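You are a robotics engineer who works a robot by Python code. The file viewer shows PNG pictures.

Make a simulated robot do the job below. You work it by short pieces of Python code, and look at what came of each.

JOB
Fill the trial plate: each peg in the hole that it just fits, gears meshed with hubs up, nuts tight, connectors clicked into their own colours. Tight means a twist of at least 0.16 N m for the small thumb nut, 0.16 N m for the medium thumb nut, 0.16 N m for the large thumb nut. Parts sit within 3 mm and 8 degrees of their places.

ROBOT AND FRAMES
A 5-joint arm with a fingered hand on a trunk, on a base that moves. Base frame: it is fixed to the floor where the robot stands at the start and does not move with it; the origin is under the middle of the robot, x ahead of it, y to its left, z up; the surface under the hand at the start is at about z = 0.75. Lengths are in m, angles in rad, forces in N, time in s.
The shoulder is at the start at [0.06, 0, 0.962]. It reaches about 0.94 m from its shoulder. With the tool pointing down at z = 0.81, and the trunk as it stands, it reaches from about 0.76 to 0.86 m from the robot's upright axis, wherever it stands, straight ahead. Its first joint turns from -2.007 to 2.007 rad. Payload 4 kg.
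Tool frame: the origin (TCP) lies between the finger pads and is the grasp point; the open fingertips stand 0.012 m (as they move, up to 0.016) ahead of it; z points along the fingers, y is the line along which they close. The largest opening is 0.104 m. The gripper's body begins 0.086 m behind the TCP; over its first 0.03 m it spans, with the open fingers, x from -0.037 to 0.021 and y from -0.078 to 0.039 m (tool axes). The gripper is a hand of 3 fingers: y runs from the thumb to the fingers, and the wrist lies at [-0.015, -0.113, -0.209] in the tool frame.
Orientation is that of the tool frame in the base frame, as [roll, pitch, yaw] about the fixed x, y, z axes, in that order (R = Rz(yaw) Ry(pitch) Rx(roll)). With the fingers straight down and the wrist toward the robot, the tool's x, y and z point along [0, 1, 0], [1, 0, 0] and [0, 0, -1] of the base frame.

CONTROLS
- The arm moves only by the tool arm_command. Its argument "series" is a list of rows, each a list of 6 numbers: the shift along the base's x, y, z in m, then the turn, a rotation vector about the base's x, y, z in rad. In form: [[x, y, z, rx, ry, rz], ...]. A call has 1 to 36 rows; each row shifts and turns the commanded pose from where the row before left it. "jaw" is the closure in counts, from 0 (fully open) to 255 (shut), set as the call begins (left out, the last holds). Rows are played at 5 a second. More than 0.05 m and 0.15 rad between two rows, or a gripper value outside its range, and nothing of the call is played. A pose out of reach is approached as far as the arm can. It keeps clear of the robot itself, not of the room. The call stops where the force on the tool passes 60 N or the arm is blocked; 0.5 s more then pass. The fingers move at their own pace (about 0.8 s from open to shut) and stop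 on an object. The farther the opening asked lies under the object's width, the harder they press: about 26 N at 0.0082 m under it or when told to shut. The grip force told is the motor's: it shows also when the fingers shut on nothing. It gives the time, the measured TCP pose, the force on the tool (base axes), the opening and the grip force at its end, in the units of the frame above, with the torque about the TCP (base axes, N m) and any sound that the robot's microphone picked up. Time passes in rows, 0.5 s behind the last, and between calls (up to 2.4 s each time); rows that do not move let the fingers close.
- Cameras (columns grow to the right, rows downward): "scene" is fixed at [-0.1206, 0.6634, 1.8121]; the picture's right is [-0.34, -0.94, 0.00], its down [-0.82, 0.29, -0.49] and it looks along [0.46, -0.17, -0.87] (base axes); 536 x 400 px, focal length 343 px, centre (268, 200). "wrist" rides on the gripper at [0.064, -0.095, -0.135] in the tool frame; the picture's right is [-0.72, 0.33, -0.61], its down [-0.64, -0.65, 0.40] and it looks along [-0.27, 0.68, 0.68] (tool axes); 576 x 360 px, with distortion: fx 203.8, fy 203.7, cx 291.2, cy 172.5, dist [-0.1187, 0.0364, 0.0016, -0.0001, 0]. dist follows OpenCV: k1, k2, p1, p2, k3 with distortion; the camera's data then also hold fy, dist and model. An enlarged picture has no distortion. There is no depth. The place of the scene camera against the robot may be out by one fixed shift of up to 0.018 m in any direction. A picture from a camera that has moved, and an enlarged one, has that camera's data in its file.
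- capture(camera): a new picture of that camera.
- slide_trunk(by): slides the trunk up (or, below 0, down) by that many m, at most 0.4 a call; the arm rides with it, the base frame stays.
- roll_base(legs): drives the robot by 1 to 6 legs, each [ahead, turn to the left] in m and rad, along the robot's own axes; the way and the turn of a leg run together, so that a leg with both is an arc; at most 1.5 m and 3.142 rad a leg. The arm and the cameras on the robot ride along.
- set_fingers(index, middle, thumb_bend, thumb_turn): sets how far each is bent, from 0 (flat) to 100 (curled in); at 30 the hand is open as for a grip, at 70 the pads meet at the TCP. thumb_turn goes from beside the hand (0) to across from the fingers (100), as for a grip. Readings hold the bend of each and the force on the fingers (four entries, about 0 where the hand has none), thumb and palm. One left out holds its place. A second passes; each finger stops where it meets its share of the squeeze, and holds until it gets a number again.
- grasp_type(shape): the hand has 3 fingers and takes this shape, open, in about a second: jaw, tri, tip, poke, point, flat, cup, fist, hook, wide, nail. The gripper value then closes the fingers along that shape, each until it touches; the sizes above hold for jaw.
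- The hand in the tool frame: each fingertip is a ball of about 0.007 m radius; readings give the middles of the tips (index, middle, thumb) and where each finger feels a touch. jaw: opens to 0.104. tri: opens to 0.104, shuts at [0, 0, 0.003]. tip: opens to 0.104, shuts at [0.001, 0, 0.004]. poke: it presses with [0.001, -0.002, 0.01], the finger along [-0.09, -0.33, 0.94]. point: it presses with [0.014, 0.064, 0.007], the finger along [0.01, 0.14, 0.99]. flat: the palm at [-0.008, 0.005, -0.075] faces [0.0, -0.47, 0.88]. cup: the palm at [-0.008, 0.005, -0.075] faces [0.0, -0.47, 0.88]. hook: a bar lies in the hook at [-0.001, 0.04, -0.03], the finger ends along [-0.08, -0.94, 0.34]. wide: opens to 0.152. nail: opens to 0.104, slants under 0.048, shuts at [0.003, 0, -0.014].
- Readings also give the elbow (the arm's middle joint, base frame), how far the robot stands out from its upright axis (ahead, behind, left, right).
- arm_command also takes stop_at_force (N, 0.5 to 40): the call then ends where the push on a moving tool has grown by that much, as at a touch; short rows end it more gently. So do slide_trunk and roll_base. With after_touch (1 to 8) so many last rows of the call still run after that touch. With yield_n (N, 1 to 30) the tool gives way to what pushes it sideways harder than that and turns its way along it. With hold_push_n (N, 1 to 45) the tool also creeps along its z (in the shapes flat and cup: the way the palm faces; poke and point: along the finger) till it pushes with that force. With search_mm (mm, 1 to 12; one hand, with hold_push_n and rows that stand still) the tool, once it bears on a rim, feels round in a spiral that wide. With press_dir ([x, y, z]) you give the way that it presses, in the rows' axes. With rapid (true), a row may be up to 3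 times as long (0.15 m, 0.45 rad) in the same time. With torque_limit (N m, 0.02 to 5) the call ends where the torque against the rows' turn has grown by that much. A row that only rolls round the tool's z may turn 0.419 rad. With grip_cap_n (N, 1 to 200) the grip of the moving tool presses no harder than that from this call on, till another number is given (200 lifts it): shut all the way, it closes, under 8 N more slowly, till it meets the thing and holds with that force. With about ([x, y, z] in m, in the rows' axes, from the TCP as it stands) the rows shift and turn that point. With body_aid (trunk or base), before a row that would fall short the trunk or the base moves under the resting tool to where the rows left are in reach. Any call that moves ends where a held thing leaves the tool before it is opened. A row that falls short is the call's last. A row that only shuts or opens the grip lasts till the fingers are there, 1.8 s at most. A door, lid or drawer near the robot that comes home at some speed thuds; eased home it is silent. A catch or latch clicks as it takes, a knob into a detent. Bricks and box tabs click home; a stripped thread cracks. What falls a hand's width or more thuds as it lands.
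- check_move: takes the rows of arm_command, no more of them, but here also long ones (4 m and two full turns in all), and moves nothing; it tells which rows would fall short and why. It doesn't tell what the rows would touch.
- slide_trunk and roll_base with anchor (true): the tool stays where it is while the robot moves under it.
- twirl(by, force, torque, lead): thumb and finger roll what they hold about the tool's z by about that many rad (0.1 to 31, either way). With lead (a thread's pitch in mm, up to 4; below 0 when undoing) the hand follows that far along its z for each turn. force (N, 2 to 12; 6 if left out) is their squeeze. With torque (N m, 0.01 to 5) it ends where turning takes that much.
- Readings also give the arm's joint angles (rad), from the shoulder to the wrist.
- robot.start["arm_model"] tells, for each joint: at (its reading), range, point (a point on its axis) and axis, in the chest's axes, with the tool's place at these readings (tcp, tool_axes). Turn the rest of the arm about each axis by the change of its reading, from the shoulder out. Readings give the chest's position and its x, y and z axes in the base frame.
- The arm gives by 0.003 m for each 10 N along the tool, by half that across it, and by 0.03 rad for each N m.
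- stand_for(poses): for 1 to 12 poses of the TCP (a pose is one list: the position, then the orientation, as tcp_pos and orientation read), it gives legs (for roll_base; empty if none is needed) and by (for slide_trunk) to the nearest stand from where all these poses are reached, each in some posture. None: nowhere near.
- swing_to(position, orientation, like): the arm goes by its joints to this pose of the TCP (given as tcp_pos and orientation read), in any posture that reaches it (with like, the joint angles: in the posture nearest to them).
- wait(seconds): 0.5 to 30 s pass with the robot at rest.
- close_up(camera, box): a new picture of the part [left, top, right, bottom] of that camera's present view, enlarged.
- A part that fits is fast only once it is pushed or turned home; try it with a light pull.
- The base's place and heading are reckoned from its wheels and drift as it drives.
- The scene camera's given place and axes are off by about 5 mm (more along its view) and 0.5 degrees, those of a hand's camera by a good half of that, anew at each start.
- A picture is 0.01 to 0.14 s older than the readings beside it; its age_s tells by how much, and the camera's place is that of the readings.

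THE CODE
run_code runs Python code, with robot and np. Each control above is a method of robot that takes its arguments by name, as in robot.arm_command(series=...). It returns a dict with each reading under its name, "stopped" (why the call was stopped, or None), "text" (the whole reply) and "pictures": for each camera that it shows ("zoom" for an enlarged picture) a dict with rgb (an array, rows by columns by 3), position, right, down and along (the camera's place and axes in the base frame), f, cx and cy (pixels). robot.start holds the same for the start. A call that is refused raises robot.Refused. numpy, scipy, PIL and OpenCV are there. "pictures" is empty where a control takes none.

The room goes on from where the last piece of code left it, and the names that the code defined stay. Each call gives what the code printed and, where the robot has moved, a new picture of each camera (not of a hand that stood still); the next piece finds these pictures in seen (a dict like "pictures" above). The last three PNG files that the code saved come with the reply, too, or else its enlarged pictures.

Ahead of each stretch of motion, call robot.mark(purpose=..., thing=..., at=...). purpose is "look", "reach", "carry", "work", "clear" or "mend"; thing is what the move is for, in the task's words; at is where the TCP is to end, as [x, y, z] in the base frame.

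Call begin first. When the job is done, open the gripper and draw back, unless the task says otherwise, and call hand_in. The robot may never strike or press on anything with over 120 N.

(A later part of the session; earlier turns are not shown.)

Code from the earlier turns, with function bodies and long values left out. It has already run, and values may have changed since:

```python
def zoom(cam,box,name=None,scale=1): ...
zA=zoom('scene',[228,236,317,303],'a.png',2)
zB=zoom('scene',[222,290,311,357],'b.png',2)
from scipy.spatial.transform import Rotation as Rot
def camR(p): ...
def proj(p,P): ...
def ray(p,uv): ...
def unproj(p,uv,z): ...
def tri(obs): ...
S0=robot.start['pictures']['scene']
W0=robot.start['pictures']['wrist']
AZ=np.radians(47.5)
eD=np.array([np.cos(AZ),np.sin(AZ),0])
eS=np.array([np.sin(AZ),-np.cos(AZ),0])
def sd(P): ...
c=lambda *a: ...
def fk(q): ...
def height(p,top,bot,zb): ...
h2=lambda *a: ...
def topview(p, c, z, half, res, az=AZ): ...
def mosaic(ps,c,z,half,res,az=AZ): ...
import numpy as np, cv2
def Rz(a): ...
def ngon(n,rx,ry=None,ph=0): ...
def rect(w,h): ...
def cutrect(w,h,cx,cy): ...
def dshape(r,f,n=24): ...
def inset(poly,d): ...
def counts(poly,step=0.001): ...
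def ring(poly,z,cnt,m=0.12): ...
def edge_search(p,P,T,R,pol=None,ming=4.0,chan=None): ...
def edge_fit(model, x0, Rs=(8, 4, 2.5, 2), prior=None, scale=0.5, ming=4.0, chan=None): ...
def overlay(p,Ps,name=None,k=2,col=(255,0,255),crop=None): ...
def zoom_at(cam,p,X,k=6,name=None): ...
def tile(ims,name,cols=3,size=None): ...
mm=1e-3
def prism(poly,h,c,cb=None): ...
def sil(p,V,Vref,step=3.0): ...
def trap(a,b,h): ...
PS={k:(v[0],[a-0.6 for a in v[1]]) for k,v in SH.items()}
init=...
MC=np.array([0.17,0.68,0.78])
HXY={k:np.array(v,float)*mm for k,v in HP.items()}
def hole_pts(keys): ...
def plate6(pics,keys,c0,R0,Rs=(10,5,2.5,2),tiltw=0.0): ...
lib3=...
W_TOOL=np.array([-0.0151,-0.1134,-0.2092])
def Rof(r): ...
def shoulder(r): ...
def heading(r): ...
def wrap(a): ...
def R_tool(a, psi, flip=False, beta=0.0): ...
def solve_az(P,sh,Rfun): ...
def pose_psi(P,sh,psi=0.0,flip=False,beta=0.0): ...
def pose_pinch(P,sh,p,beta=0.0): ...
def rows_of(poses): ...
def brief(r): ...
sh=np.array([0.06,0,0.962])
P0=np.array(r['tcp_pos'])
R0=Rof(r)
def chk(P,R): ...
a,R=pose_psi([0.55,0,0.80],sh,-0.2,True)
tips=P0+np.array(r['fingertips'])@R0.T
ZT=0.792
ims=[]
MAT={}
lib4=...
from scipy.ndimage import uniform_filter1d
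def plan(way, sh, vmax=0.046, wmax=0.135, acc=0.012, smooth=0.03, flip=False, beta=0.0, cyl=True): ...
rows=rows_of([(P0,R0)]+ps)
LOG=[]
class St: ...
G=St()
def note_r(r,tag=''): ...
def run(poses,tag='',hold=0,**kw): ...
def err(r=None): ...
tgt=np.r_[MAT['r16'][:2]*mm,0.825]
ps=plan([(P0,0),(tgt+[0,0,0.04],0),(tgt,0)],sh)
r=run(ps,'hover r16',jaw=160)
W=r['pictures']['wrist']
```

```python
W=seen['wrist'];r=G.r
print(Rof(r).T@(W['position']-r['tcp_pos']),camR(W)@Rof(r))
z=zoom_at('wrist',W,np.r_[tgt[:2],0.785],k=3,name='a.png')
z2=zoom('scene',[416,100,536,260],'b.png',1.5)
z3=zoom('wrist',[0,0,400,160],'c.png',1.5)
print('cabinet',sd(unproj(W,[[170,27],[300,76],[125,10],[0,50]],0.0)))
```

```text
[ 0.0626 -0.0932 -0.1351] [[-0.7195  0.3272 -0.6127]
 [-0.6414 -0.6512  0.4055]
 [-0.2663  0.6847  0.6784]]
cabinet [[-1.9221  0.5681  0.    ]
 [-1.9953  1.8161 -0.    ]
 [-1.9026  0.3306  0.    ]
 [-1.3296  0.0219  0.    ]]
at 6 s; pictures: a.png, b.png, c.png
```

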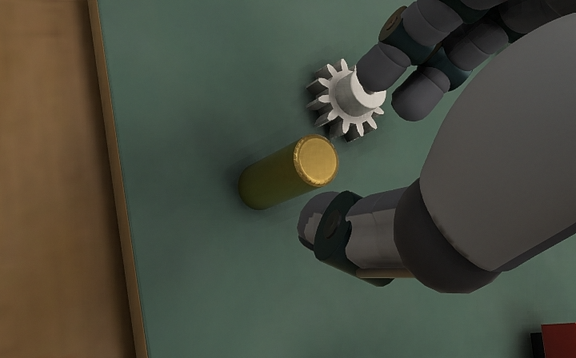

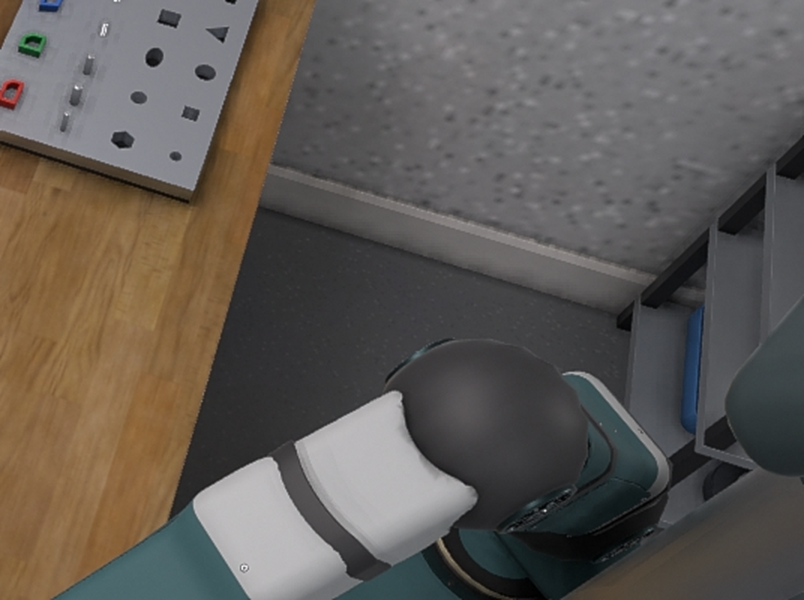

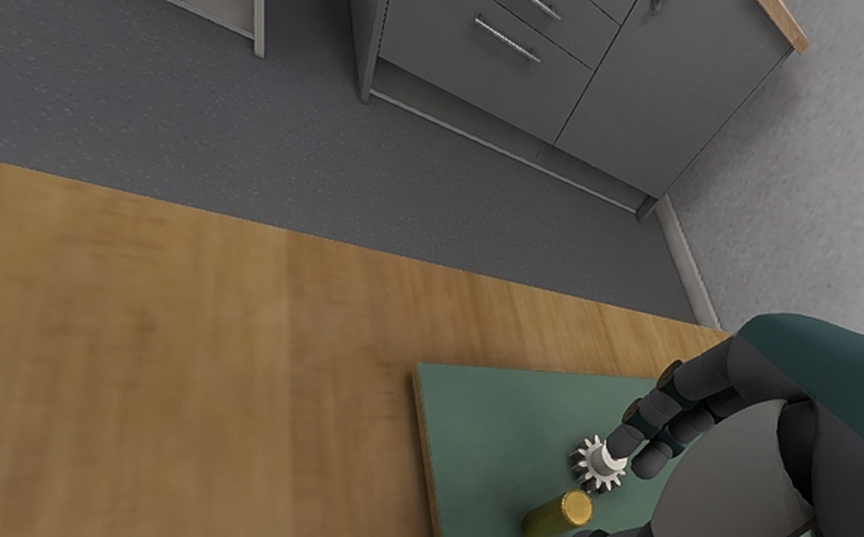

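```python
print('shelf',sd(unproj(z2,np.array([[622,325]])/1.5,0.0)))
for zz in(0.1,0.15,0.2): print(zz,sd(unproj(z2,np.array([[637,300],[625,400],[668,478]])/1.5,zz)))
ZW={}
for k,zz in(('r16',0.775),('r22',0.775),('red',0.77),('green',0.77),('blue',0.77),('sq22',0.775)):
    ZW[k]=zoom_at('wrist',W,np.r_[MAT[k][:2]*mm,zz],k=6)
tile([z['rgb'] for z in ZW.values()],'a.png',2)
```

```text
shelf [[ 1.0279 -0.4121 -0.    ]]
0.1 [[ 0.9993 -0.3842  0.1   ]
 [ 0.8039 -0.3841  0.1   ]
 [ 0.6927 -0.4546  0.1   ]]
0.15 [[ 0.9545 -0.3611  0.15  ]
 [ 0.7647 -0.3609  0.15  ]
 [ 0.6568 -0.4294  0.15  ]]
0.2 [[ 0.9096 -0.3379  0.2   ]
 [ 0.7256 -0.3378  0.2   ]
 [ 0.6209 -0.4042  0.2   ]]
at 6 s; pictures: a.png
```

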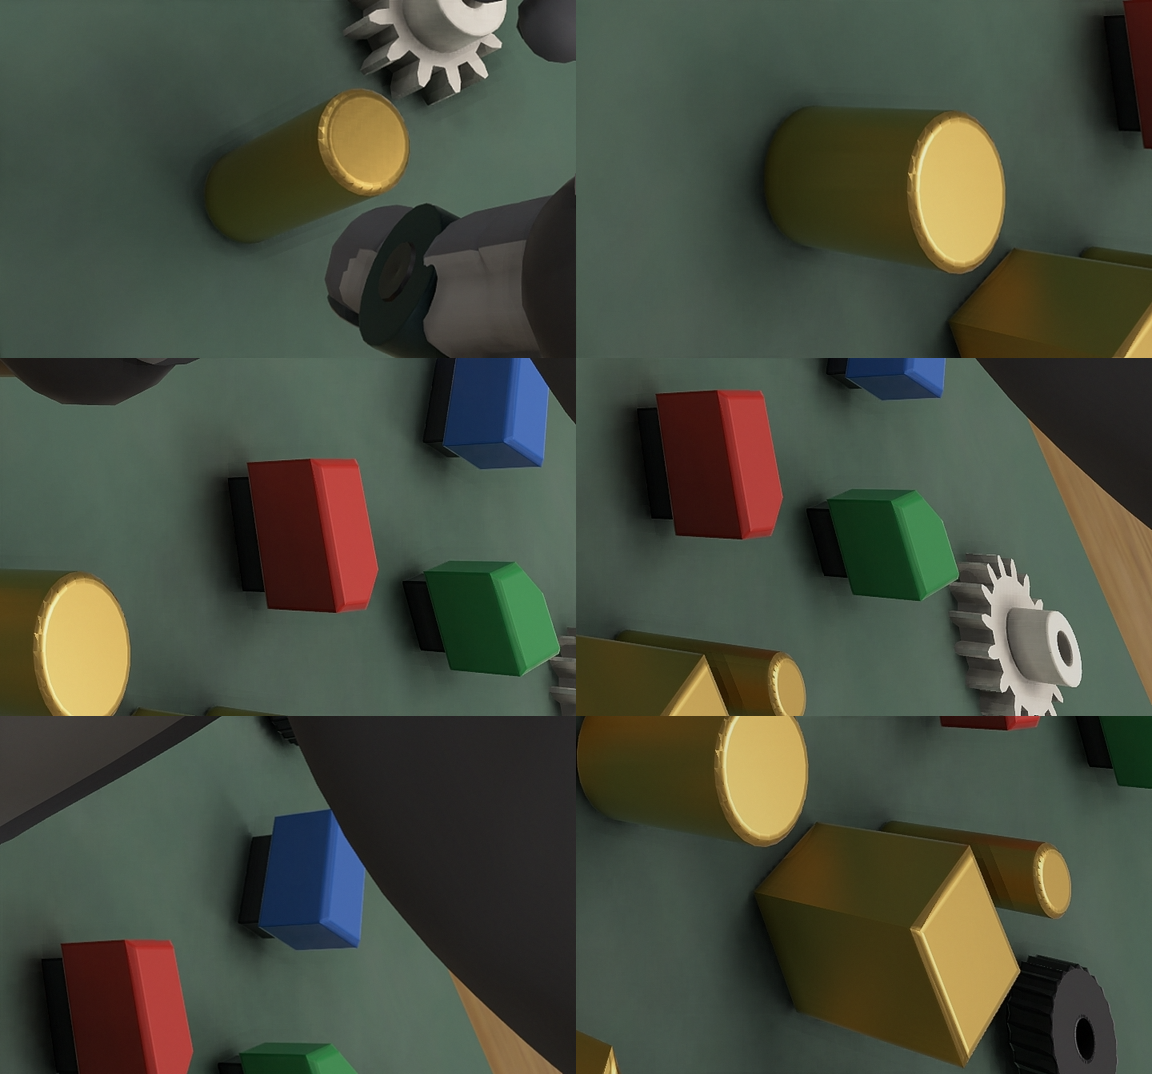

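```python
def brass(i):
    return np.stack([(i[...,0]-i[...,2])/(i.sum(2)+30)*400,i[...,1]*0.25],2)
def brass1(i): return (i[...,0]-i[...,2])/(i.sum(2)+30)*400
def fit_peg_free(k,z,xy,th,zb,h0=40,a0=None,Rs=(24,12,6,3,2)):
    fn,a_=PS[k];a0=np.array(a_ if a0 is None else a0,float)
    def V(x): return prism(fn(x[4:]*mm),x[3]*mm,0.001)@Rz(np.radians(x[2])+AZ-np.pi/2).T+[x[0]*mm,x[1]*mm,zb]
    def model(x,ref): return [(z,*sil(z,V(x),V(ref),5),1)]
    x0=np.r_[xy,th,h0,a0]
    x,inf=edge_fit(model,x0,Rs=Rs,prior=lambda y:np.r_[(y[2]-th)*(1 if k[0]=='r' and k[1].isdigit() else 0.05),(y[3]-h0)*0.2,(y[4:]-a0)*0.5],ming=2,chan=brass1)
    return x,inf,model(x,x)[0][1]
ims=[]
for k in('r16','r22','sq22'):
    x,inf,P=fit_peg_free(k,ZW[k],MAT[k][:2],MAT[k][2],0.752)
    print(k,x.round(2),(x[:2]-MAT[k][:2]).round(2),inf['n'],inf['of'],inf['inl'],round(inf['med'],2));ims.append(overlay(ZW[k],[P],k=1))
tile(ims,'a.png',3)
```

```text
r16 [ -1.59 647.63  -0.03  44.12  17.81] [0.92 2.36] 98 98 97 0.2
r22 [ 85.06 607.07  -0.01  43.36  23.  ] [5.13 0.76] 84 104 79 0.23
sq22 [145.32 603.91   8.43  34.3   23.14  22.99] [8.14 0.85] 96 137 90 0.27
at 6 s; pictures: a.png
```

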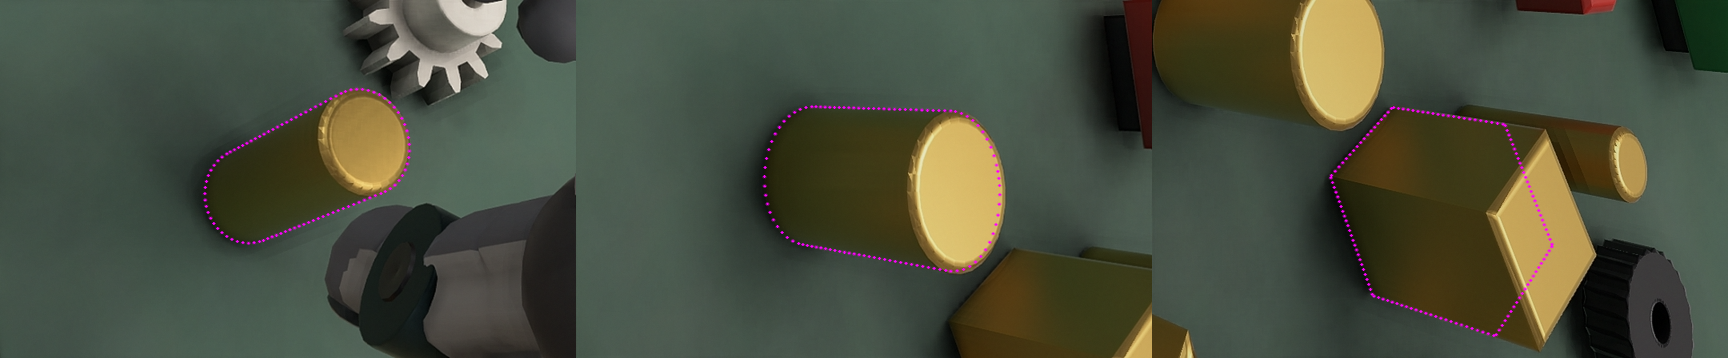

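```python
ks=['r16','r22','sq22','r12']
SZ={'r16':[16.9],'r22':[21.8],'sq22':[21.8,21.8],'r12':[11.8]}
ZW['r12']=ZW['sq22'];ZS={'r16':zB,'r22':zB,'sq22':zA,'r12':zA}
def shifted(p,d): q=dict(p);q['position']=np.asarray(p['position'])+d;return q
def model(x,ref):
    out=[]
    for i,k in enumerate(ks):
        fn=PS[k][0]
        def V(x): return prism(fn((np.array(SZ[k])+x[2])*mm),x[1]*mm,0.001)@Rz(np.radians(MAT[k][2]+x[6])+AZ-np.pi/2).T+np.r_[x[7+2*i:9+2*i]*mm,x[0]*mm]
        out.append((ZW[k],*sil(ZW[k],V(x),V(ref),5),None))
        poly=inset(fn((np.array(MAT[k][3:]))*mm),1*mm);P,T,_=ring(poly,0,counts(poly));R=Rz(np.radians(MAT[k][2])+AZ-np.pi/2)
        out.append((ZS[k],P@R.T+np.r_[x[7+2*i:9+2*i]*mm,(x[0]+x[1])*mm]-x[3:6]*mm,T@R.T,None))
    return out
# start values by a coarse search over the mat height
best=None
for zb in(758,760,762,764):
    xy=[];d=[]
    for k,w in(('r16',(-1.59,647.63)),('r22',(85.06,607.07)),('sq22',(145.32,603.91))):
        o=W['position'];X=o+(np.r_[np.array(w)*mm,0.752]-o)*((zb*mm-o[2])/(0.752-o[2]));xy.append(X[:2]/mm)
        o=S0['position'];Y=o+(np.r_[MAT[k][:2]*mm,0.792]-o)*((zb*mm+0.042-o[2])/(0.792-o[2]));d.append((X-Y)[:2]/mm)
    print(zb,np.round(d,1).tolist())
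    e=np.std(d,0).sum()
    if best is None or e<best[0]: best=(e,zb,xy,np.mean(d,0))
e,zb,xy,d=best
x0=np.r_[zb,42,0,d,0,0,np.ravel(xy),xy[2]+(MAT['r12'][:2]-MAT['sq22'][:2])*0.99]
x,inf=edge_fit(model,x0,Rs=(10,6,3,2),prior=lambda y:np.r_[y[5]*1,y[6]*0.1],ming=1.5)
print(x.round(2),inf)
tile([overlay(ZW[k],[m[1] for m in model(x,x)[::2]],k=1) for k in ks[:3]],'a.png',3)
```

```text
758 [[0.2, -0.7], [2.5, -1.4], [4.2, -1.3]]
760 [[-0.1, -1.7], [1.5, -2.1], [2.8, -1.9]]
762 [[-0.5, -2.7], [0.5, -2.8], [1.3, -2.6]]
764 [[-0.8, -3.7], [-0.5, -3.5], [-0.2, -3.3]]
[764.34  42.09   0.08  -0.74  -3.43   0.45   0.6   -4.89 641.8   76.49 603.5  132.98 600.58 155.07 620.98] {'n': 625, 'of': 664, 'inl': 583, 'med': 0.25766367552161074, 'sd': array([0.3059, 0.0935, 0.0392, 0.1635, 0.159 , 0.9563, 0.2287, 0.1008, 0.1669, 0.2161, 0.0918, 0.2945, 0.0849, 0.3246, 0.1131])}
at 6 s; pictures: a.png
```

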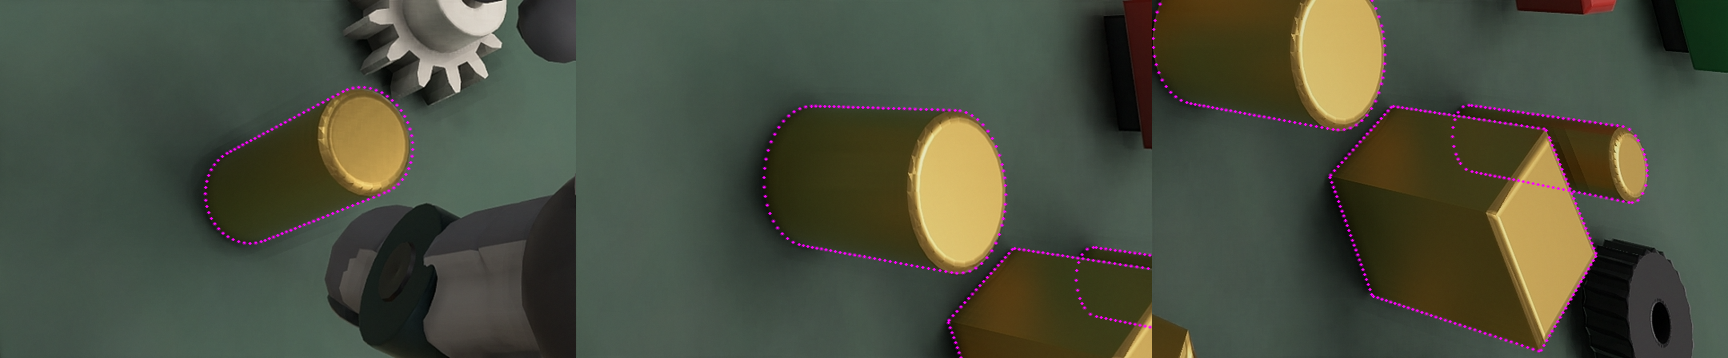

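```python
CT=np.array([0.064,-0.095,-0.135])
Rc=(camR(W0)@Rof(robot.start)+camR(W)@Rof(G.r))/2;u_,s_,v_=np.linalg.svd(Rc);RC=u_@v_
def tool_by_cam(p):
    R=camR(p).T@RC;u_,s_,v_=np.linalg.svd(R);R=u_@v_
    return np.asarray(p['position'])-R@CT,R
ZM=0.7643;HPEG=0.042
x,inf,P=fit_peg_free('r16',ZW['r16'],[-4.9,641.8],0,ZM,42,[16.9],Rs=(6,3,2));print(x)
Tc,Rt=tool_by_cam(W);print(Tc,G.cmd[0],G.r['tcp_pos'])
peg=np.r_[x[:2]*mm,ZM+HPEG-0.009]
goal=peg-Rt@np.array([-0.002,0.0008,0.0038]);d=goal-Tc;print(d)
tgt=G.cmd[0]+d
ps=plan([(G.cmd[0],0),(tgt+[0,0,0.012],0),(tgt,0)],G.sh,smooth=0.008,acc=0.005)
robot.mark(purpose='reach',thing='medium round peg',at=tgt.tolist())
r=run(ps,'down r16');brief(r);print(err())
W=robot.capture(camera='wrist')['pictures']['wrist'];Tc,Rt=tool_by_cam(W);print(Tc,G.cmd[0],(Tc-G.cmd[0])/mm)
z=zoom_at('wrist',W,peg-[0,0,0.008],k=5)
x2,inf,P=fit_peg_free('r16',z,x[:2],0,ZM,42,[16.9],Rs=(12,6,3,2));print(x2,Rt.T@(np.r_[x2[:2]*mm,peg[2]]-Tc))
def tipcircles(z,r,T,R):
    out=[]
    for t in T+np.array(r['fingertips'])@R.T:
        d=t-z['position'];d/=np.linalg.norm(d);e1=np.cross(d,[0,0,1]);e1/=np.linalg.norm(e1);e2=np.cross(d,e1);q=ngon(40,0.007);out.append(t+q[:,:1]*e1+q[:,1:]*e2)
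    return out
overlay(z,[P]+tipcircles(z,r,Tc,Rt),'a.png',k=2)
```

```text
[ -4.9961 641.6428  -0.0299  41.6104  16.7496]
[-0.0014  0.6469  0.8239] [-0.0025  0.6453  0.825 ] [-0.0028, 0.6449, 0.8237]
[-0.0055 -0.0062 -0.0228]
{'stopped': None, 'time': 7.0, 'tcp_pos': [-0.0088, 0.6389, 0.8008], 'orientation': [-3.14, 0.0, -3.057], 'contact_force': [-0.3, 0.4, 0.7], 'gripper_width': 0.039, 'grasp_force': 0.0}
(array([-0.7769, -0.1952, -1.4082]), array([-0.0909, -0.0076,  0.1176]))
[-0.0088  0.6409  0.8005] [-0.008   0.6391  0.8022] [-0.7346  1.7785 -1.6877]
[ -7.0358 640.6441   0.0014  41.4725  16.5033] [-0.0017 -0.0004  0.0032]
at 7 s; pictures: scene, wrist, a.png
```

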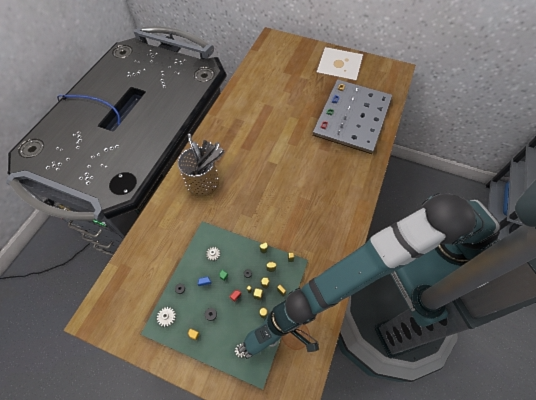

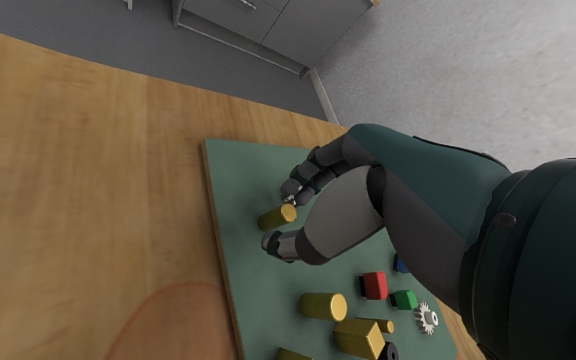

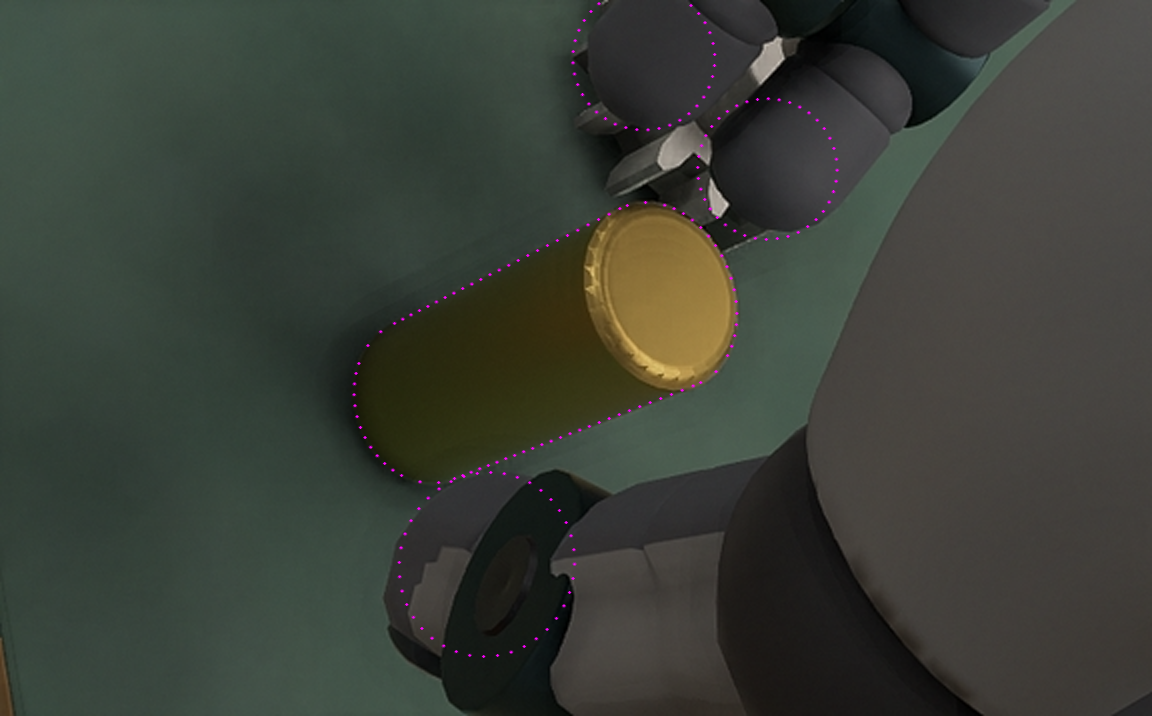

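```python
robot.mark(purpose='reach',thing='medium round peg',at=G.cmd[0].tolist())
r=run([],'close r16',hold=1,jaw=255,grip_cap_n=7);print(r['text'])
W=robot.capture(camera='wrist')['pictures']['wrist'];Tc,Rt=tool_by_cam(W);print(Tc,G.cmd[0],(Tc-G.cmd[0])/mm)
z=zoom_at('wrist',W,peg-[0,0,0.008],k=5)
overlay(z,[P]+tipcircles(z,r,Tc,Rt),'a.png',k=2)
```

```text
time: 8.9
tcp_pos: [-0.0088, 0.6397, 0.8024]
orientation: [-3.14, 0.0, -3.057]
contact_force: [1.3, 0.4, -0.7]
mean force: [-0.02, 0.2, 0.14]
ft_torque: [0.01, 0.01, -0.03]
gripper_width: 0.0099
grasp_force: 7.2
shape: jaw
bend: [68.0, 67.0, 65.0, 100.0]
finger forces: [3.1, 2.4, 0.0, 0.0, 5.4, 0.0]
fingertips: [[0.0073, 0.0099, 0.0042], [-0.0113, 0.0111, 0.0038], [-0.0013, -0.0138, 0.0018]]
touch: [[0.0031, 0.0059, 0.004], [-0.0082, 0.0064, 0.0037], [-0.0013, -0.0083, 0.0028]]
joint angles: [-1.655, 0.646, 0.0, 1.625, 0.0, 0.225, 0.0]
elbow: [0.0399, 0.2326, 1.2107]
joints allow a turn about the tool's z of: [0.0, 0.0]
trunk travel left (down, up): [-0.475, 0.515]
robot x, y, heading: [-0.0014, -0.0017, 0.003]
stands out: [0.286, 0.286, 0.692, 0.326]
chest position: [-0.0005, 0.0007, 0.9637]
chest axes: [[1.0, 0.0, 0.0], [0.0, 1.0, -0.0003], [0.0, 0.0003, 1.0]]
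[-0.0089  0.6411  0.8   ] [-0.008   0.6391  0.8022] [-0.8565  1.9672 -2.2053]
at 9 s; pictures: scene, wrist, a.png
```

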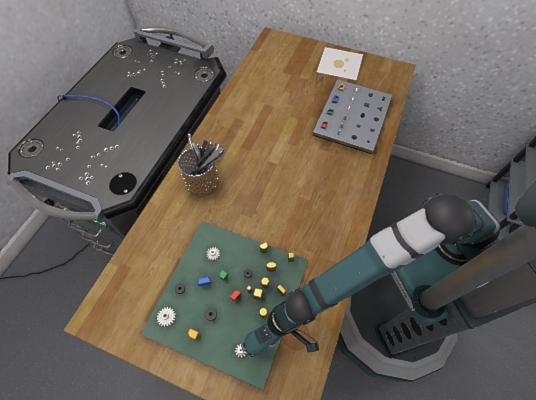

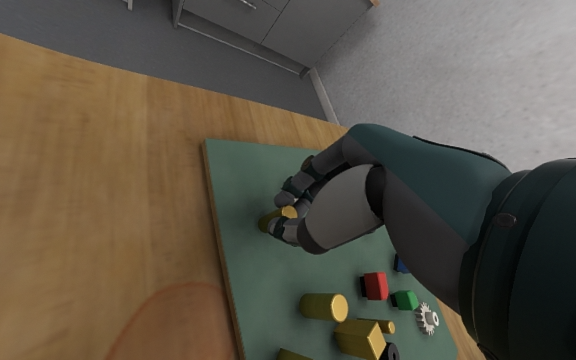

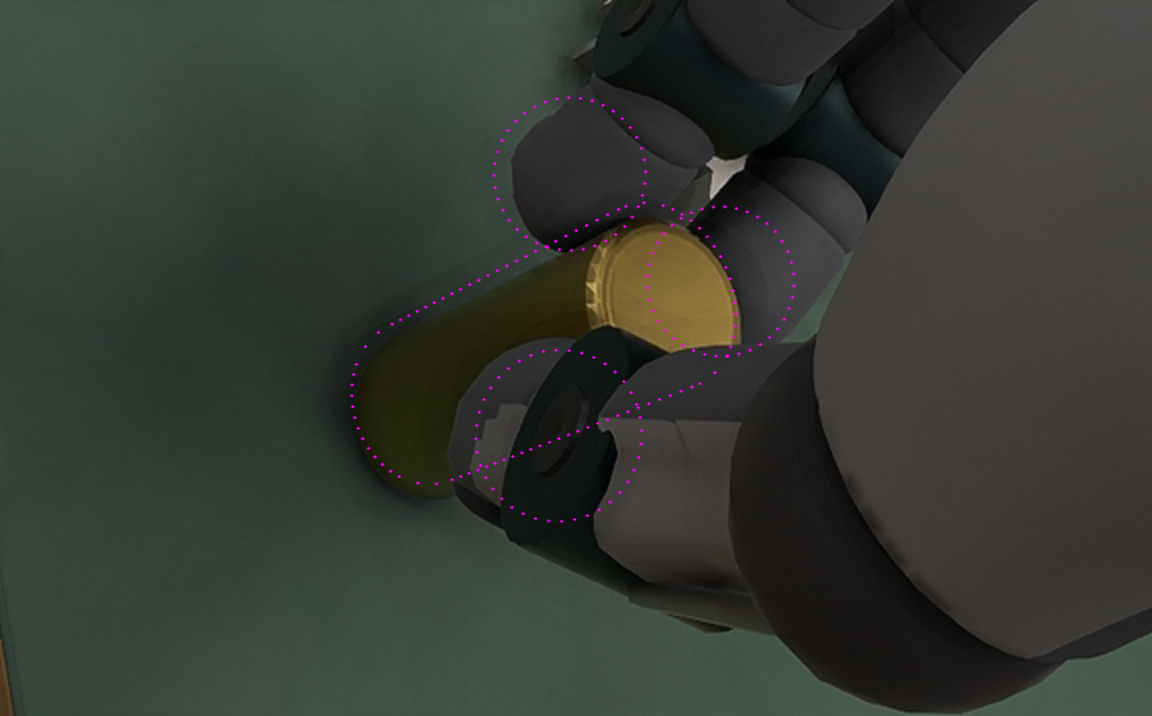

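```python
PLc=np.array([0.6981,-0.0009,0.777]);PLy=AZ-np.pi/2+np.radians(0.27)
def hole_w(k,c=None,R=None):
    c=PLc if c is None else c;R=Rz(PLy) if R is None else R
    return c+R@np.r_[HXY[k],0]
G.mat_pic=(W,z,G.r)
bot_tool=np.array([-0.0028,-0.0001,0.0372])
h=hole_w('r16')+[0,0,0.011]
a,R=pose_psi(h,G.sh,0);tgt=h-R@bot_tool
p0=G.cmd[0]
ps=plan([(p0,0),(np.r_[p0[:2],0.875],0),(np.r_[tgt[:2],0.875],0),(tgt,0)],G.sh,smooth=0.04)
print(len(ps),[np.round(p[0]-p0,3).tolist() for p in ps[:6]])
robot.mark(purpose='carry',thing='medium round peg',at=tgt.tolist())
r=run(ps,'carry r16',jaw=255,grip_cap_n=20);brief(r);print(r['touch'],r['fingertips'],r['finger forces'],err())
W=robot.capture(camera='wrist')['pictures']['wrist'];Tc,Rt=tool_by_cam(W);print(Tc,G.cmd[0],(Tc-G.cmd[0])/mm)
z=zoom_at('wrist',W,Tc+Rt@[0,0,0.027],k=5)
overlay(z,[],'a.png',k=2)
```

```text
28 [[0.0, 0.0, 0.008], [0.0, 0.0, 0.028], [0.001, 0.0, 0.06], [0.038, 0.0, 0.073], [0.083, -0.002, 0.073], [0.128, -0.008, 0.073]]
{'stopped': 'stopped in row 28: the held thing left the tool; the commanded pose is now the measured one', 'time': 15.1, 'tcp_pos': [0.6297, 0.0159, 0.8312], 'orientation': [3.14, -0.003, 1.567], 'contact_force': [0.5, -0.5, -0.7], 'gripper_width': 0.0, 'grasp_force': 13.7}
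Traceback (most recent call last):
  File "code21", line 14, in <module>
    r=run(ps,'carry r16',jaw=255,grip_cap_n=20);brief(r);print(r['touch'],r['fingertips'],r['finger forces'],err())
                                                               ~^^^^^^^^^
KeyError: 'touch'
at 15 s; pictures: scene, wrist
```

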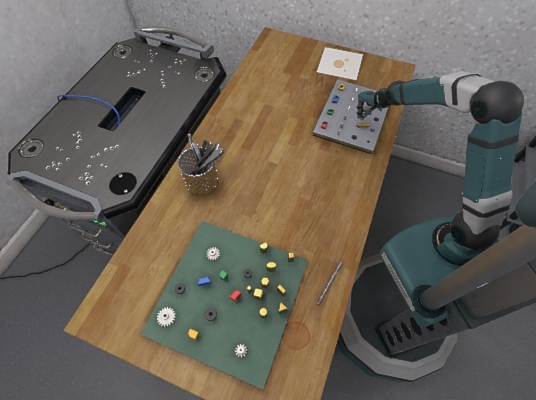

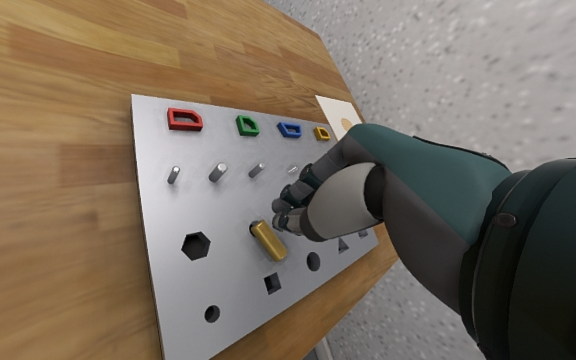

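```python
print(G.r['text']);print(ps[-1][0],[np.round(p[0],4).tolist() for p in ps[-5:]])
c=robot.capture(camera='wrist');W=c['pictures']['wrist'];print(c['text'])
z=zoom_at('wrist',W,hole_w('r16'),k=3,name='a.png')
S=robot.capture(camera='scene')['pictures']['scene']
zs_=zoom_at('scene',S,hole_w('r16')+[0,0,0.02],k=6,name='b.png')
```

```text
time: 15.1
tcp_pos: [0.6297, 0.0159, 0.8312]
orientation: [3.14, -0.003, 1.567]
contact_force: [0.5, -0.5, -0.7]
ft_torque: [0.0, -0.02, 0.0]
gripper_width: 0.0
grasp_force: 13.7
shape: jaw
bend: [69.0, 71.0, 70.0, 100.0]
finger forces: [0.1, 0.0, 0.1, 0.1, 0.0, 0.1]
fingertips: [[0.0056, 0.0025, 0.0039], [-0.0102, 0.0042, 0.0035], [-0.0017, -0.0071, 0.0042]]
joint angles: [-0.002, 0.419, 0.0, 1.909, 0.0, 0.168, 0.005]
elbow: [0.2311, 0.0014, 1.2576]
joints allow a turn about the tool's z of: [0.0, 0.0]
trunk travel left (down, up): [-0.475, 0.515]
robot x, y, heading: [-0.0014, -0.0017, 0.003]
stands out: [0.675, 0.286, 0.326, 0.326]
chest position: [-0.0005, 0.0005, 0.9637]
chest axes: [[1.0, 0.0, 0.0], [0.0, 1.0, -0.0001], [0.0, 0.0001, 1.0]]
stopped in row 28: the held thing left the tool; the commanded pose is now the measured one
[0.6281 0.0169 0.8252] [[0.6279, 0.0776, 0.875], [0.6287, 0.0341, 0.875], [0.6281, 0.0169, 0.8534], [0.6281, 0.0169, 0.8334], [0.6281, 0.0169, 0.8252]]
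taken
at 18 s; pictures: a.png, b.png
```

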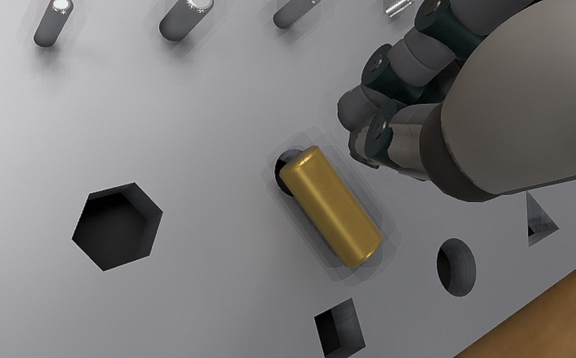

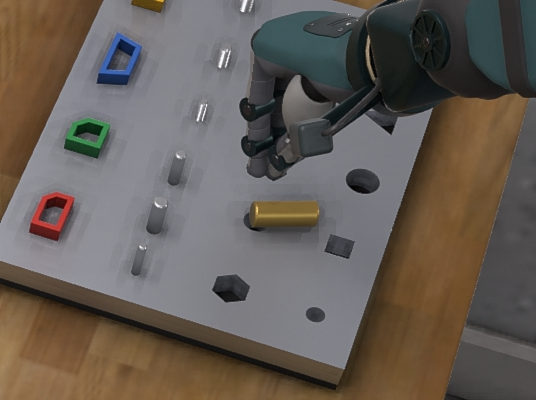

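```python
def loc_plate(W,keys,c0,y0,Rs=(14,7,3,2),tiltw=0.0,k=3,zs=None):
    R0=Rz(y0)
    if zs is None:
        zs=[];left=list(keys)
        while left:
            X=np.array([c0+R0@np.r_[HXY[q],0] for q in left]);u=proj(W,X)
            near=np.abs(u-u[0]).max(1)<360/k*0.6
            zs.append(zoom_at('wrist',W,X[near].mean(0),k=k));left=[q for q,n in zip(left,near) if not n]
    (c,R),x,inf=plate6(zs,keys,c0,R0,Rs=Rs,tiltw=tiltw)
    return c,R,x,inf,zs
keys=['hex','r12','sq16','r22','tri']
c,R,x,inf,zs=loc_plate(W,keys,PLc,PLy);print(c,x,inf,len(zs))
Tc,Rt=tool_by_cam(W);print('Tc',Tc,G.r['tcp_pos'])
def cyl_V(c0,ax,d,L,ch=0.001,n=48):
    e1=np.cross(ax,[0,0,1.]) if abs(ax[2])<0.9 else np.cross(ax,[0,1.,0]);e1/=np.linalg.norm(e1);e2=np.cross(ax,e1)
    V=prism(ngon(n,d/2),L,ch);return c0+V[:,:1]*e1+V[:,1:2]*e2+(V[:,2:]-L/2)*ax
zl=zoom_at('wrist',W,hole_w('r16')+[-0.006,-0.018,0.008],k=6)
def Vl(x): return cyl_V(np.r_[x[:2]*mm,c[2]+x[3]*mm/2+x[5]*mm],np.array([np.cos(np.radians(x[2])),np.sin(np.radians(x[2])),0]),x[3]*mm,x[4]*mm)
X0=unproj(z,[[331,206]],c[2]+0.0084)[0]
xl,inf=edge_fit(lambda x,ref:[(zl,*sil(zl,Vl(x),Vl(ref),5),None)],[X0[0]/mm,X0[1]/mm,70,16.8,42,0],Rs=(16,8,4,2),prior=lambda y:np.r_[y[5]*10,(y[3]-16.8),(y[4]-42)*0.5],chan=brass)
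print(xl,inf,'hole',hole_w('r16',c,R))
P,T=hole_pts(keys)
tile([overlay(zl,[sil(zl,Vl(xl),Vl(xl),5)[0]],k=1)]+[overlay(q,[c+P@R.T],k=1) for q in zs],'a.png',2)
```

```text
[ 0.697  -0.0008  0.7777] [-1.0719  0.0846  0.6678 -0.041  -0.1268  0.0591] {'n': 383, 'of': 614, 'inl': 381, 'med': 0.20588659194304249, 'sd': array([0.0563, 0.0941, 0.4442, 0.1913, 0.1855, 0.0318])} 2
Tc [0.6285 0.0179 0.8309] [0.6297, 0.0159, 0.8312]
[620.232   -1.2844  71.2071  16.5448  39.9335  -0.0014] {'n': 109, 'of': 115, 'inl': 107, 'med': 0.13145217071586301, 'sd': array([0.0539, 0.0675, 0.1233, 0.0393, 0.106 , 0.1   ])} hole [0.6269 0.0141 0.7775]
at 20 s; pictures: a.png
```

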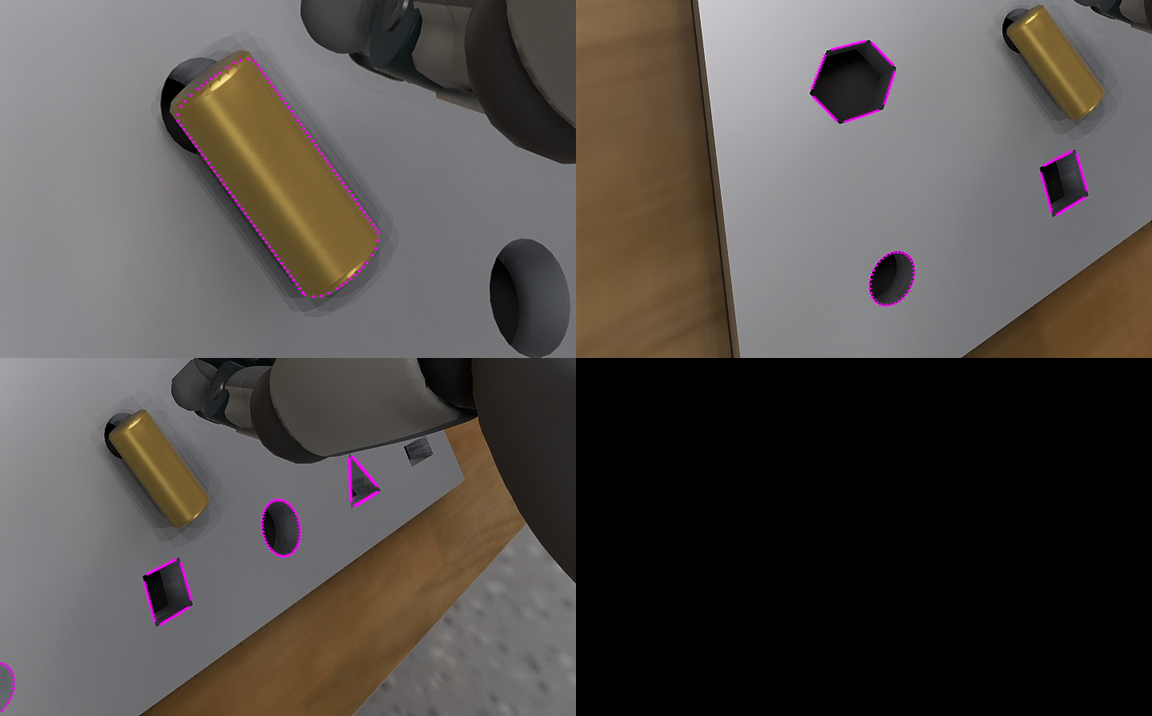

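```python
PLc=c.copy();PLy=np.arctan2(R[1,0],R[0,0])
robot.mark(purpose='mend',thing='medium round peg',at=G.cmd[0].tolist())
r=note_r(robot.grasp_type(shape='tip'),'tip');print(r['text'])
```

```text
time: 20.7
tcp_pos: [0.6299, 0.016, 0.8312]
orientation: [3.14, -0.003, 1.567]
contact_force: [0.1, 0.6, 0.2]
ft_torque: [0.01, 0.0, 0.02]
gripper_width: 0.0933
grasp_force: 0.0
shape: tip
bend: [33.0, 91.0, 32.0, 98.0]
finger forces: [0.0, 0.1, 0.1, 0.0, 0.0, 0.0]
fingertips: [[0.0008, 0.056, 0.0033], [-0.0082, -0.004, -0.0436], [-0.0005, -0.054, 0.003]]
joint angles: [-0.002, 0.419, 0.0, 1.909, 0.0, 0.168, 0.005]
elbow: [0.2311, 0.0014, 1.2576]
trunk travel left (down, up): [-0.475, 0.515]
robot x, y, heading: [-0.0014, -0.0017, 0.003]
stands out: [0.694, 0.286, 0.326, 0.326]
chest position: [-0.0005, 0.0005, 0.9637]
chest axes: [[1.0, 0.0, 0.0], [0.0, 1.0, -0.0001], [0.0, 0.0001, 1.0]]
at 21 s; pictures: scene, wrist
```

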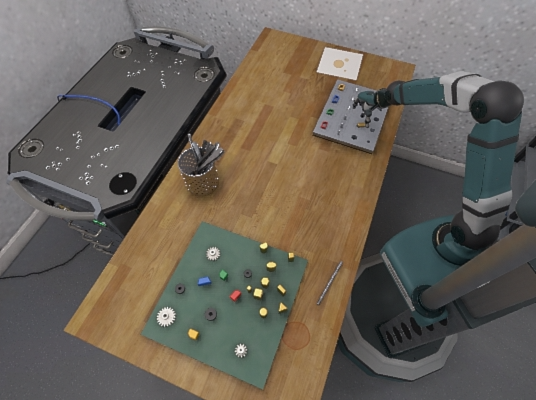

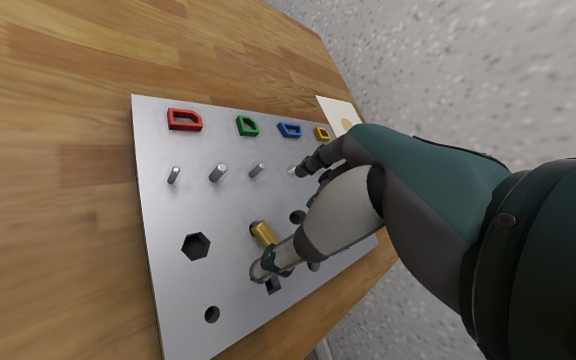

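```python
axl=np.array([np.cos(np.radians(71.2)),np.sin(np.radians(71.2)),0]);pc=np.array([0.6203,-0.0004,PLc[2]+0.0084])
gp=pc-axl*0.011
a,R=pose_pinch(gp,G.sh,np.radians(71.2-90));psi=np.radians(71.2-90)-a;print(np.degrees(psi))
TIP=np.array([0.0003,0,0.0035])
goal=gp-R@TIP;tgt=G.cmd[0]+(goal-Tc)
robot.mark(purpose='mend',thing='medium round peg',at=tgt.tolist())
ps=plan([(G.cmd[0],0),(tgt+[0,0,0.03],psi),(tgt+[0,0,0.008],psi)],G.sh,smooth=0.012,acc=0.008)
r=run(ps,'above lying',jaw=178);brief(r);print(r['fingertips'],err())
W=robot.capture(camera='wrist')['pictures']['wrist'];Tc,Rt=tool_by_cam(W)
c,R_,x,inf,zs=loc_plate(W,['hex','r12','sq16','r22'],PLc,PLy,tiltw=3);print(c,x,inf['inl'],inf['n'],Tc,G.cmd[0])
print('grip point in tool',Rt.T@(gp+c-PLc-Tc),'want',Rt.T@np.array([0,0,-0.008])+TIP)
z=zoom_at('wrist',W,gp,k=4)
overlay(z,tipcircles(z,r,Tc,Rt),'a.png',k=1.5)
```

```text
-15.035802537182988
{'stopped': None, 'time': 23.1, 'tcp_pos': [0.6159, -0.013, 0.7971], 'orientation': [-3.139, -0.202, 1.24], 'contact_force': [-1.3, 0.6, 0.1], 'gripper_width': 0.0293, 'grasp_force': 0.0}
[[-0.0005, 0.0234, 0.0044], [-0.0087, -0.0045, -0.0472], [-0.0001, -0.024, 0.0025]] (array([-1.7176,  0.7891, -0.6757]), array([-0.0522,  0.1719,  0.1762]))
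[ 0.6967 -0.0022  0.777 ] [-0.3708 -1.4065 -0.6248  0.2331 -0.165   0.0012] 167 176 [ 0.616  -0.0129  0.7968] [ 0.6176 -0.0138  0.7978]
grip point in tool [-0.0015  0.0002  0.0112] want [-0.0013  0.      0.0113]
at 23 s; pictures: scene, wrist, a.png
```

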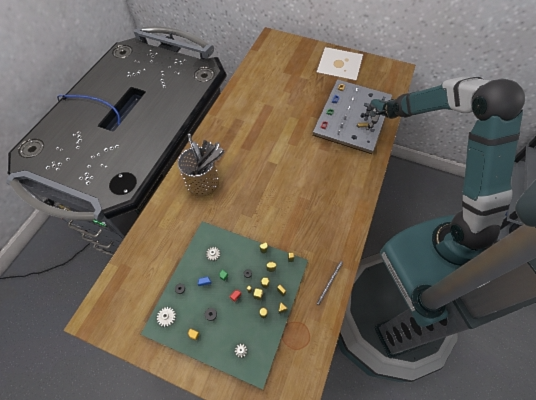

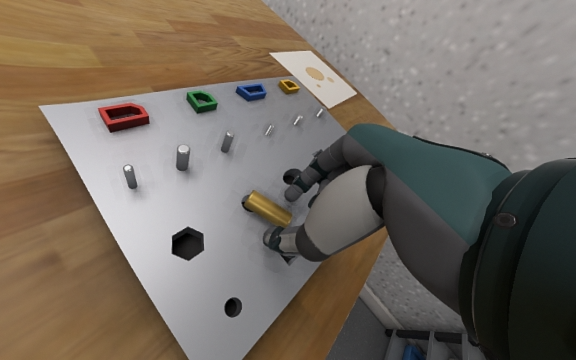

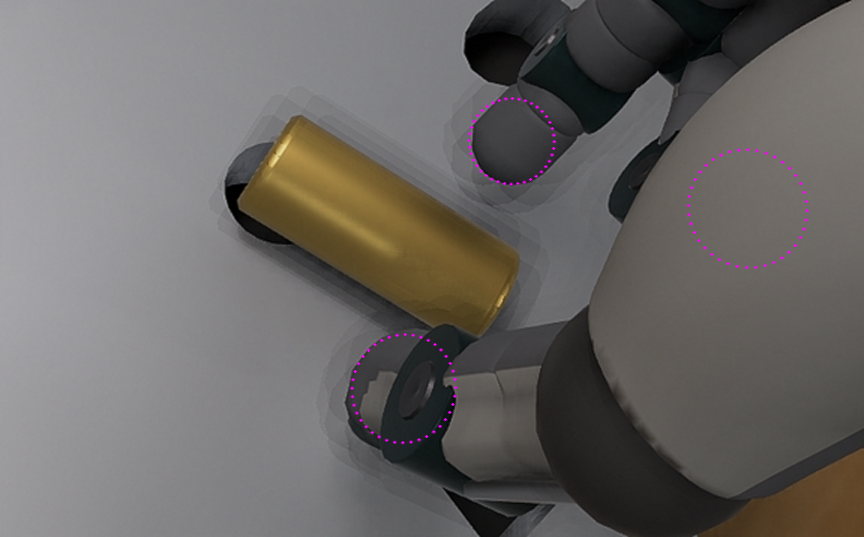

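```python
p0=G.cmd[0].copy();G.psi=psi
def line(d,n,psi=None,flip=False):
    p0=G.cmd[0];psi=G.psi if psi is None else psi
    return [(p0+np.array(d)*t,pose_psi(p0+np.array(d)*t,G.sh,psi,flip)[1]) for t in np.arange(1,n+1)/n]
robot.mark(purpose='mend',thing='medium round peg',at=(p0+[0,0,-0.009]).tolist())
ps=line([0,0,-0.012],6)
r=run(ps,'touch',stop_at_force=2.5);brief(r);print(r['fingertips'],r.get('touch'),r['finger forces'],(np.array(r['tcp_pos'])-p0)/mm)
W=robot.capture(camera='wrist')['pictures']['wrist'];Tc,Rt=tool_by_cam(W)
c,R_,x,inf,zs=loc_plate(W,['hex','r12'],PLc,PLy,tiltw=3);print(c,x,inf['inl'],inf['n'],Tc,G.cmd[0])
print('tips above plate',(Tc+np.array(r['fingertips'])@Rt.T)[:,2]-c[2])
z=zoom_at('wrist',W,gp,k=4)
overlay(z,tipcircles(z,r,Tc,Rt),'a.png',k=1.5)
```

```text
{'stopped': "stopped in row 6: the force on the tool changed by as much as was asked; the commanded pose now lies on the row's line, as far along as the tool got", 'time': 25.0, 'tcp_pos': [0.6157, -0.0129, 0.7871], 'orientation': [-3.139, -0.202, 1.24], 'contact_force': [0.1, 0.0, 1.5], 'gripper_width': 0.0297, 'grasp_force': 0.0}
[[-0.0005, 0.0234, 0.0044], [-0.0087, -0.0045, -0.0472], [-0.0001, -0.024, 0.0025]] [[-0.0046, 0.0239, 0.0118], None, [-0.0058, -0.0263, 0.0121]] [0.5, 0.1, 0.0, 0.1, 0.2, 0.1] [ -1.9176   0.8891 -10.6757]
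[ 0.6974 -0.0007  0.7773] [ 0.3294  0.1251 -0.384   0.0916 -0.3111  0.0785] 103 114 [ 0.6165 -0.0115  0.7866] [ 0.6157 -0.0129  0.7871]
tips above plate [0.0048 0.0539 0.007 ]
at 25 s; pictures: scene, wrist, a.png
```

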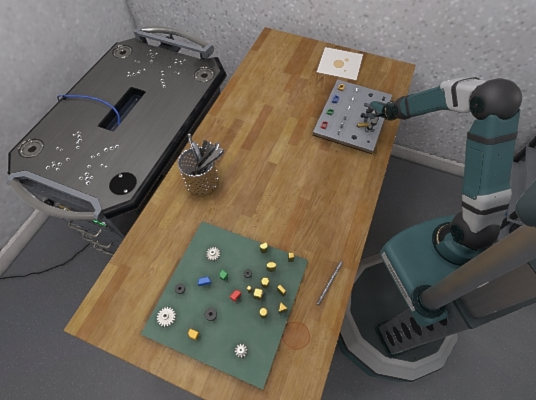

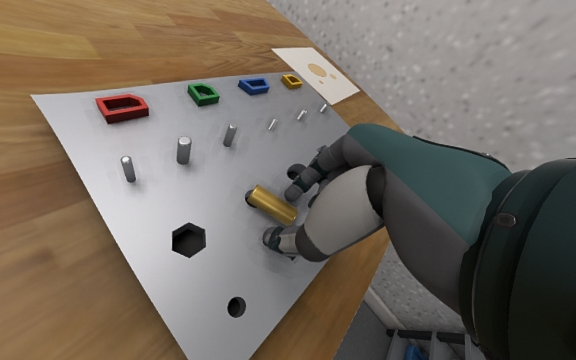

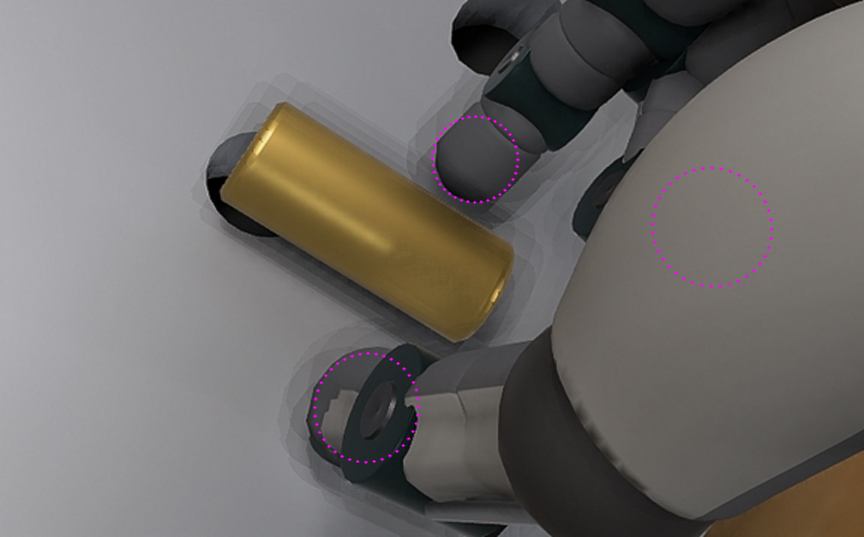

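```python
CAL=[dict(kind='touchplane',cam=W,c=c.copy(),r=G.r)]
G.cmd=(np.array([p0[0],p0[1],0.7877]),pose_psi(p0,G.sh,G.psi)[1])
robot.mark(purpose='mend',thing='medium round peg',at=G.cmd[0].tolist())
r=run([],'close lying',hold=1,jaw=255,grip_cap_n=4);brief(r);print(r['fingertips'],r.get('touch'),r['finger forces'],r.get('mean force'))
W=robot.capture(camera='wrist')['pictures']['wrist'];Tc,Rt=tool_by_cam(W)
z=zoom_at('wrist',W,gp,k=4)
overlay(z,tipcircles(z,r,Tc,Rt),'a.png',k=1.5)
```

```text
{'stopped': None, 'time': 25.7, 'tcp_pos': [0.6159, -0.013, 0.7874], 'orientation': [-3.139, -0.203, 1.24], 'contact_force': [0.4, -0.6, 1.8], 'gripper_width': 0.0124, 'grasp_force': 0.1}
[[-0.0001, 0.0139, 0.0049], [-0.0087, -0.0045, -0.0472], [0.0006, -0.0165, 0.0031]] [[-0.003, 0.0125, 0.0091], None, [-0.0002, -0.0099, 0.003]] [2.2, 0.0, 0.0, 0.0, 0.4, 0.1] [0.25, -0.21, 0.74]
at 26 s; pictures: scene, wrist, a.png
```

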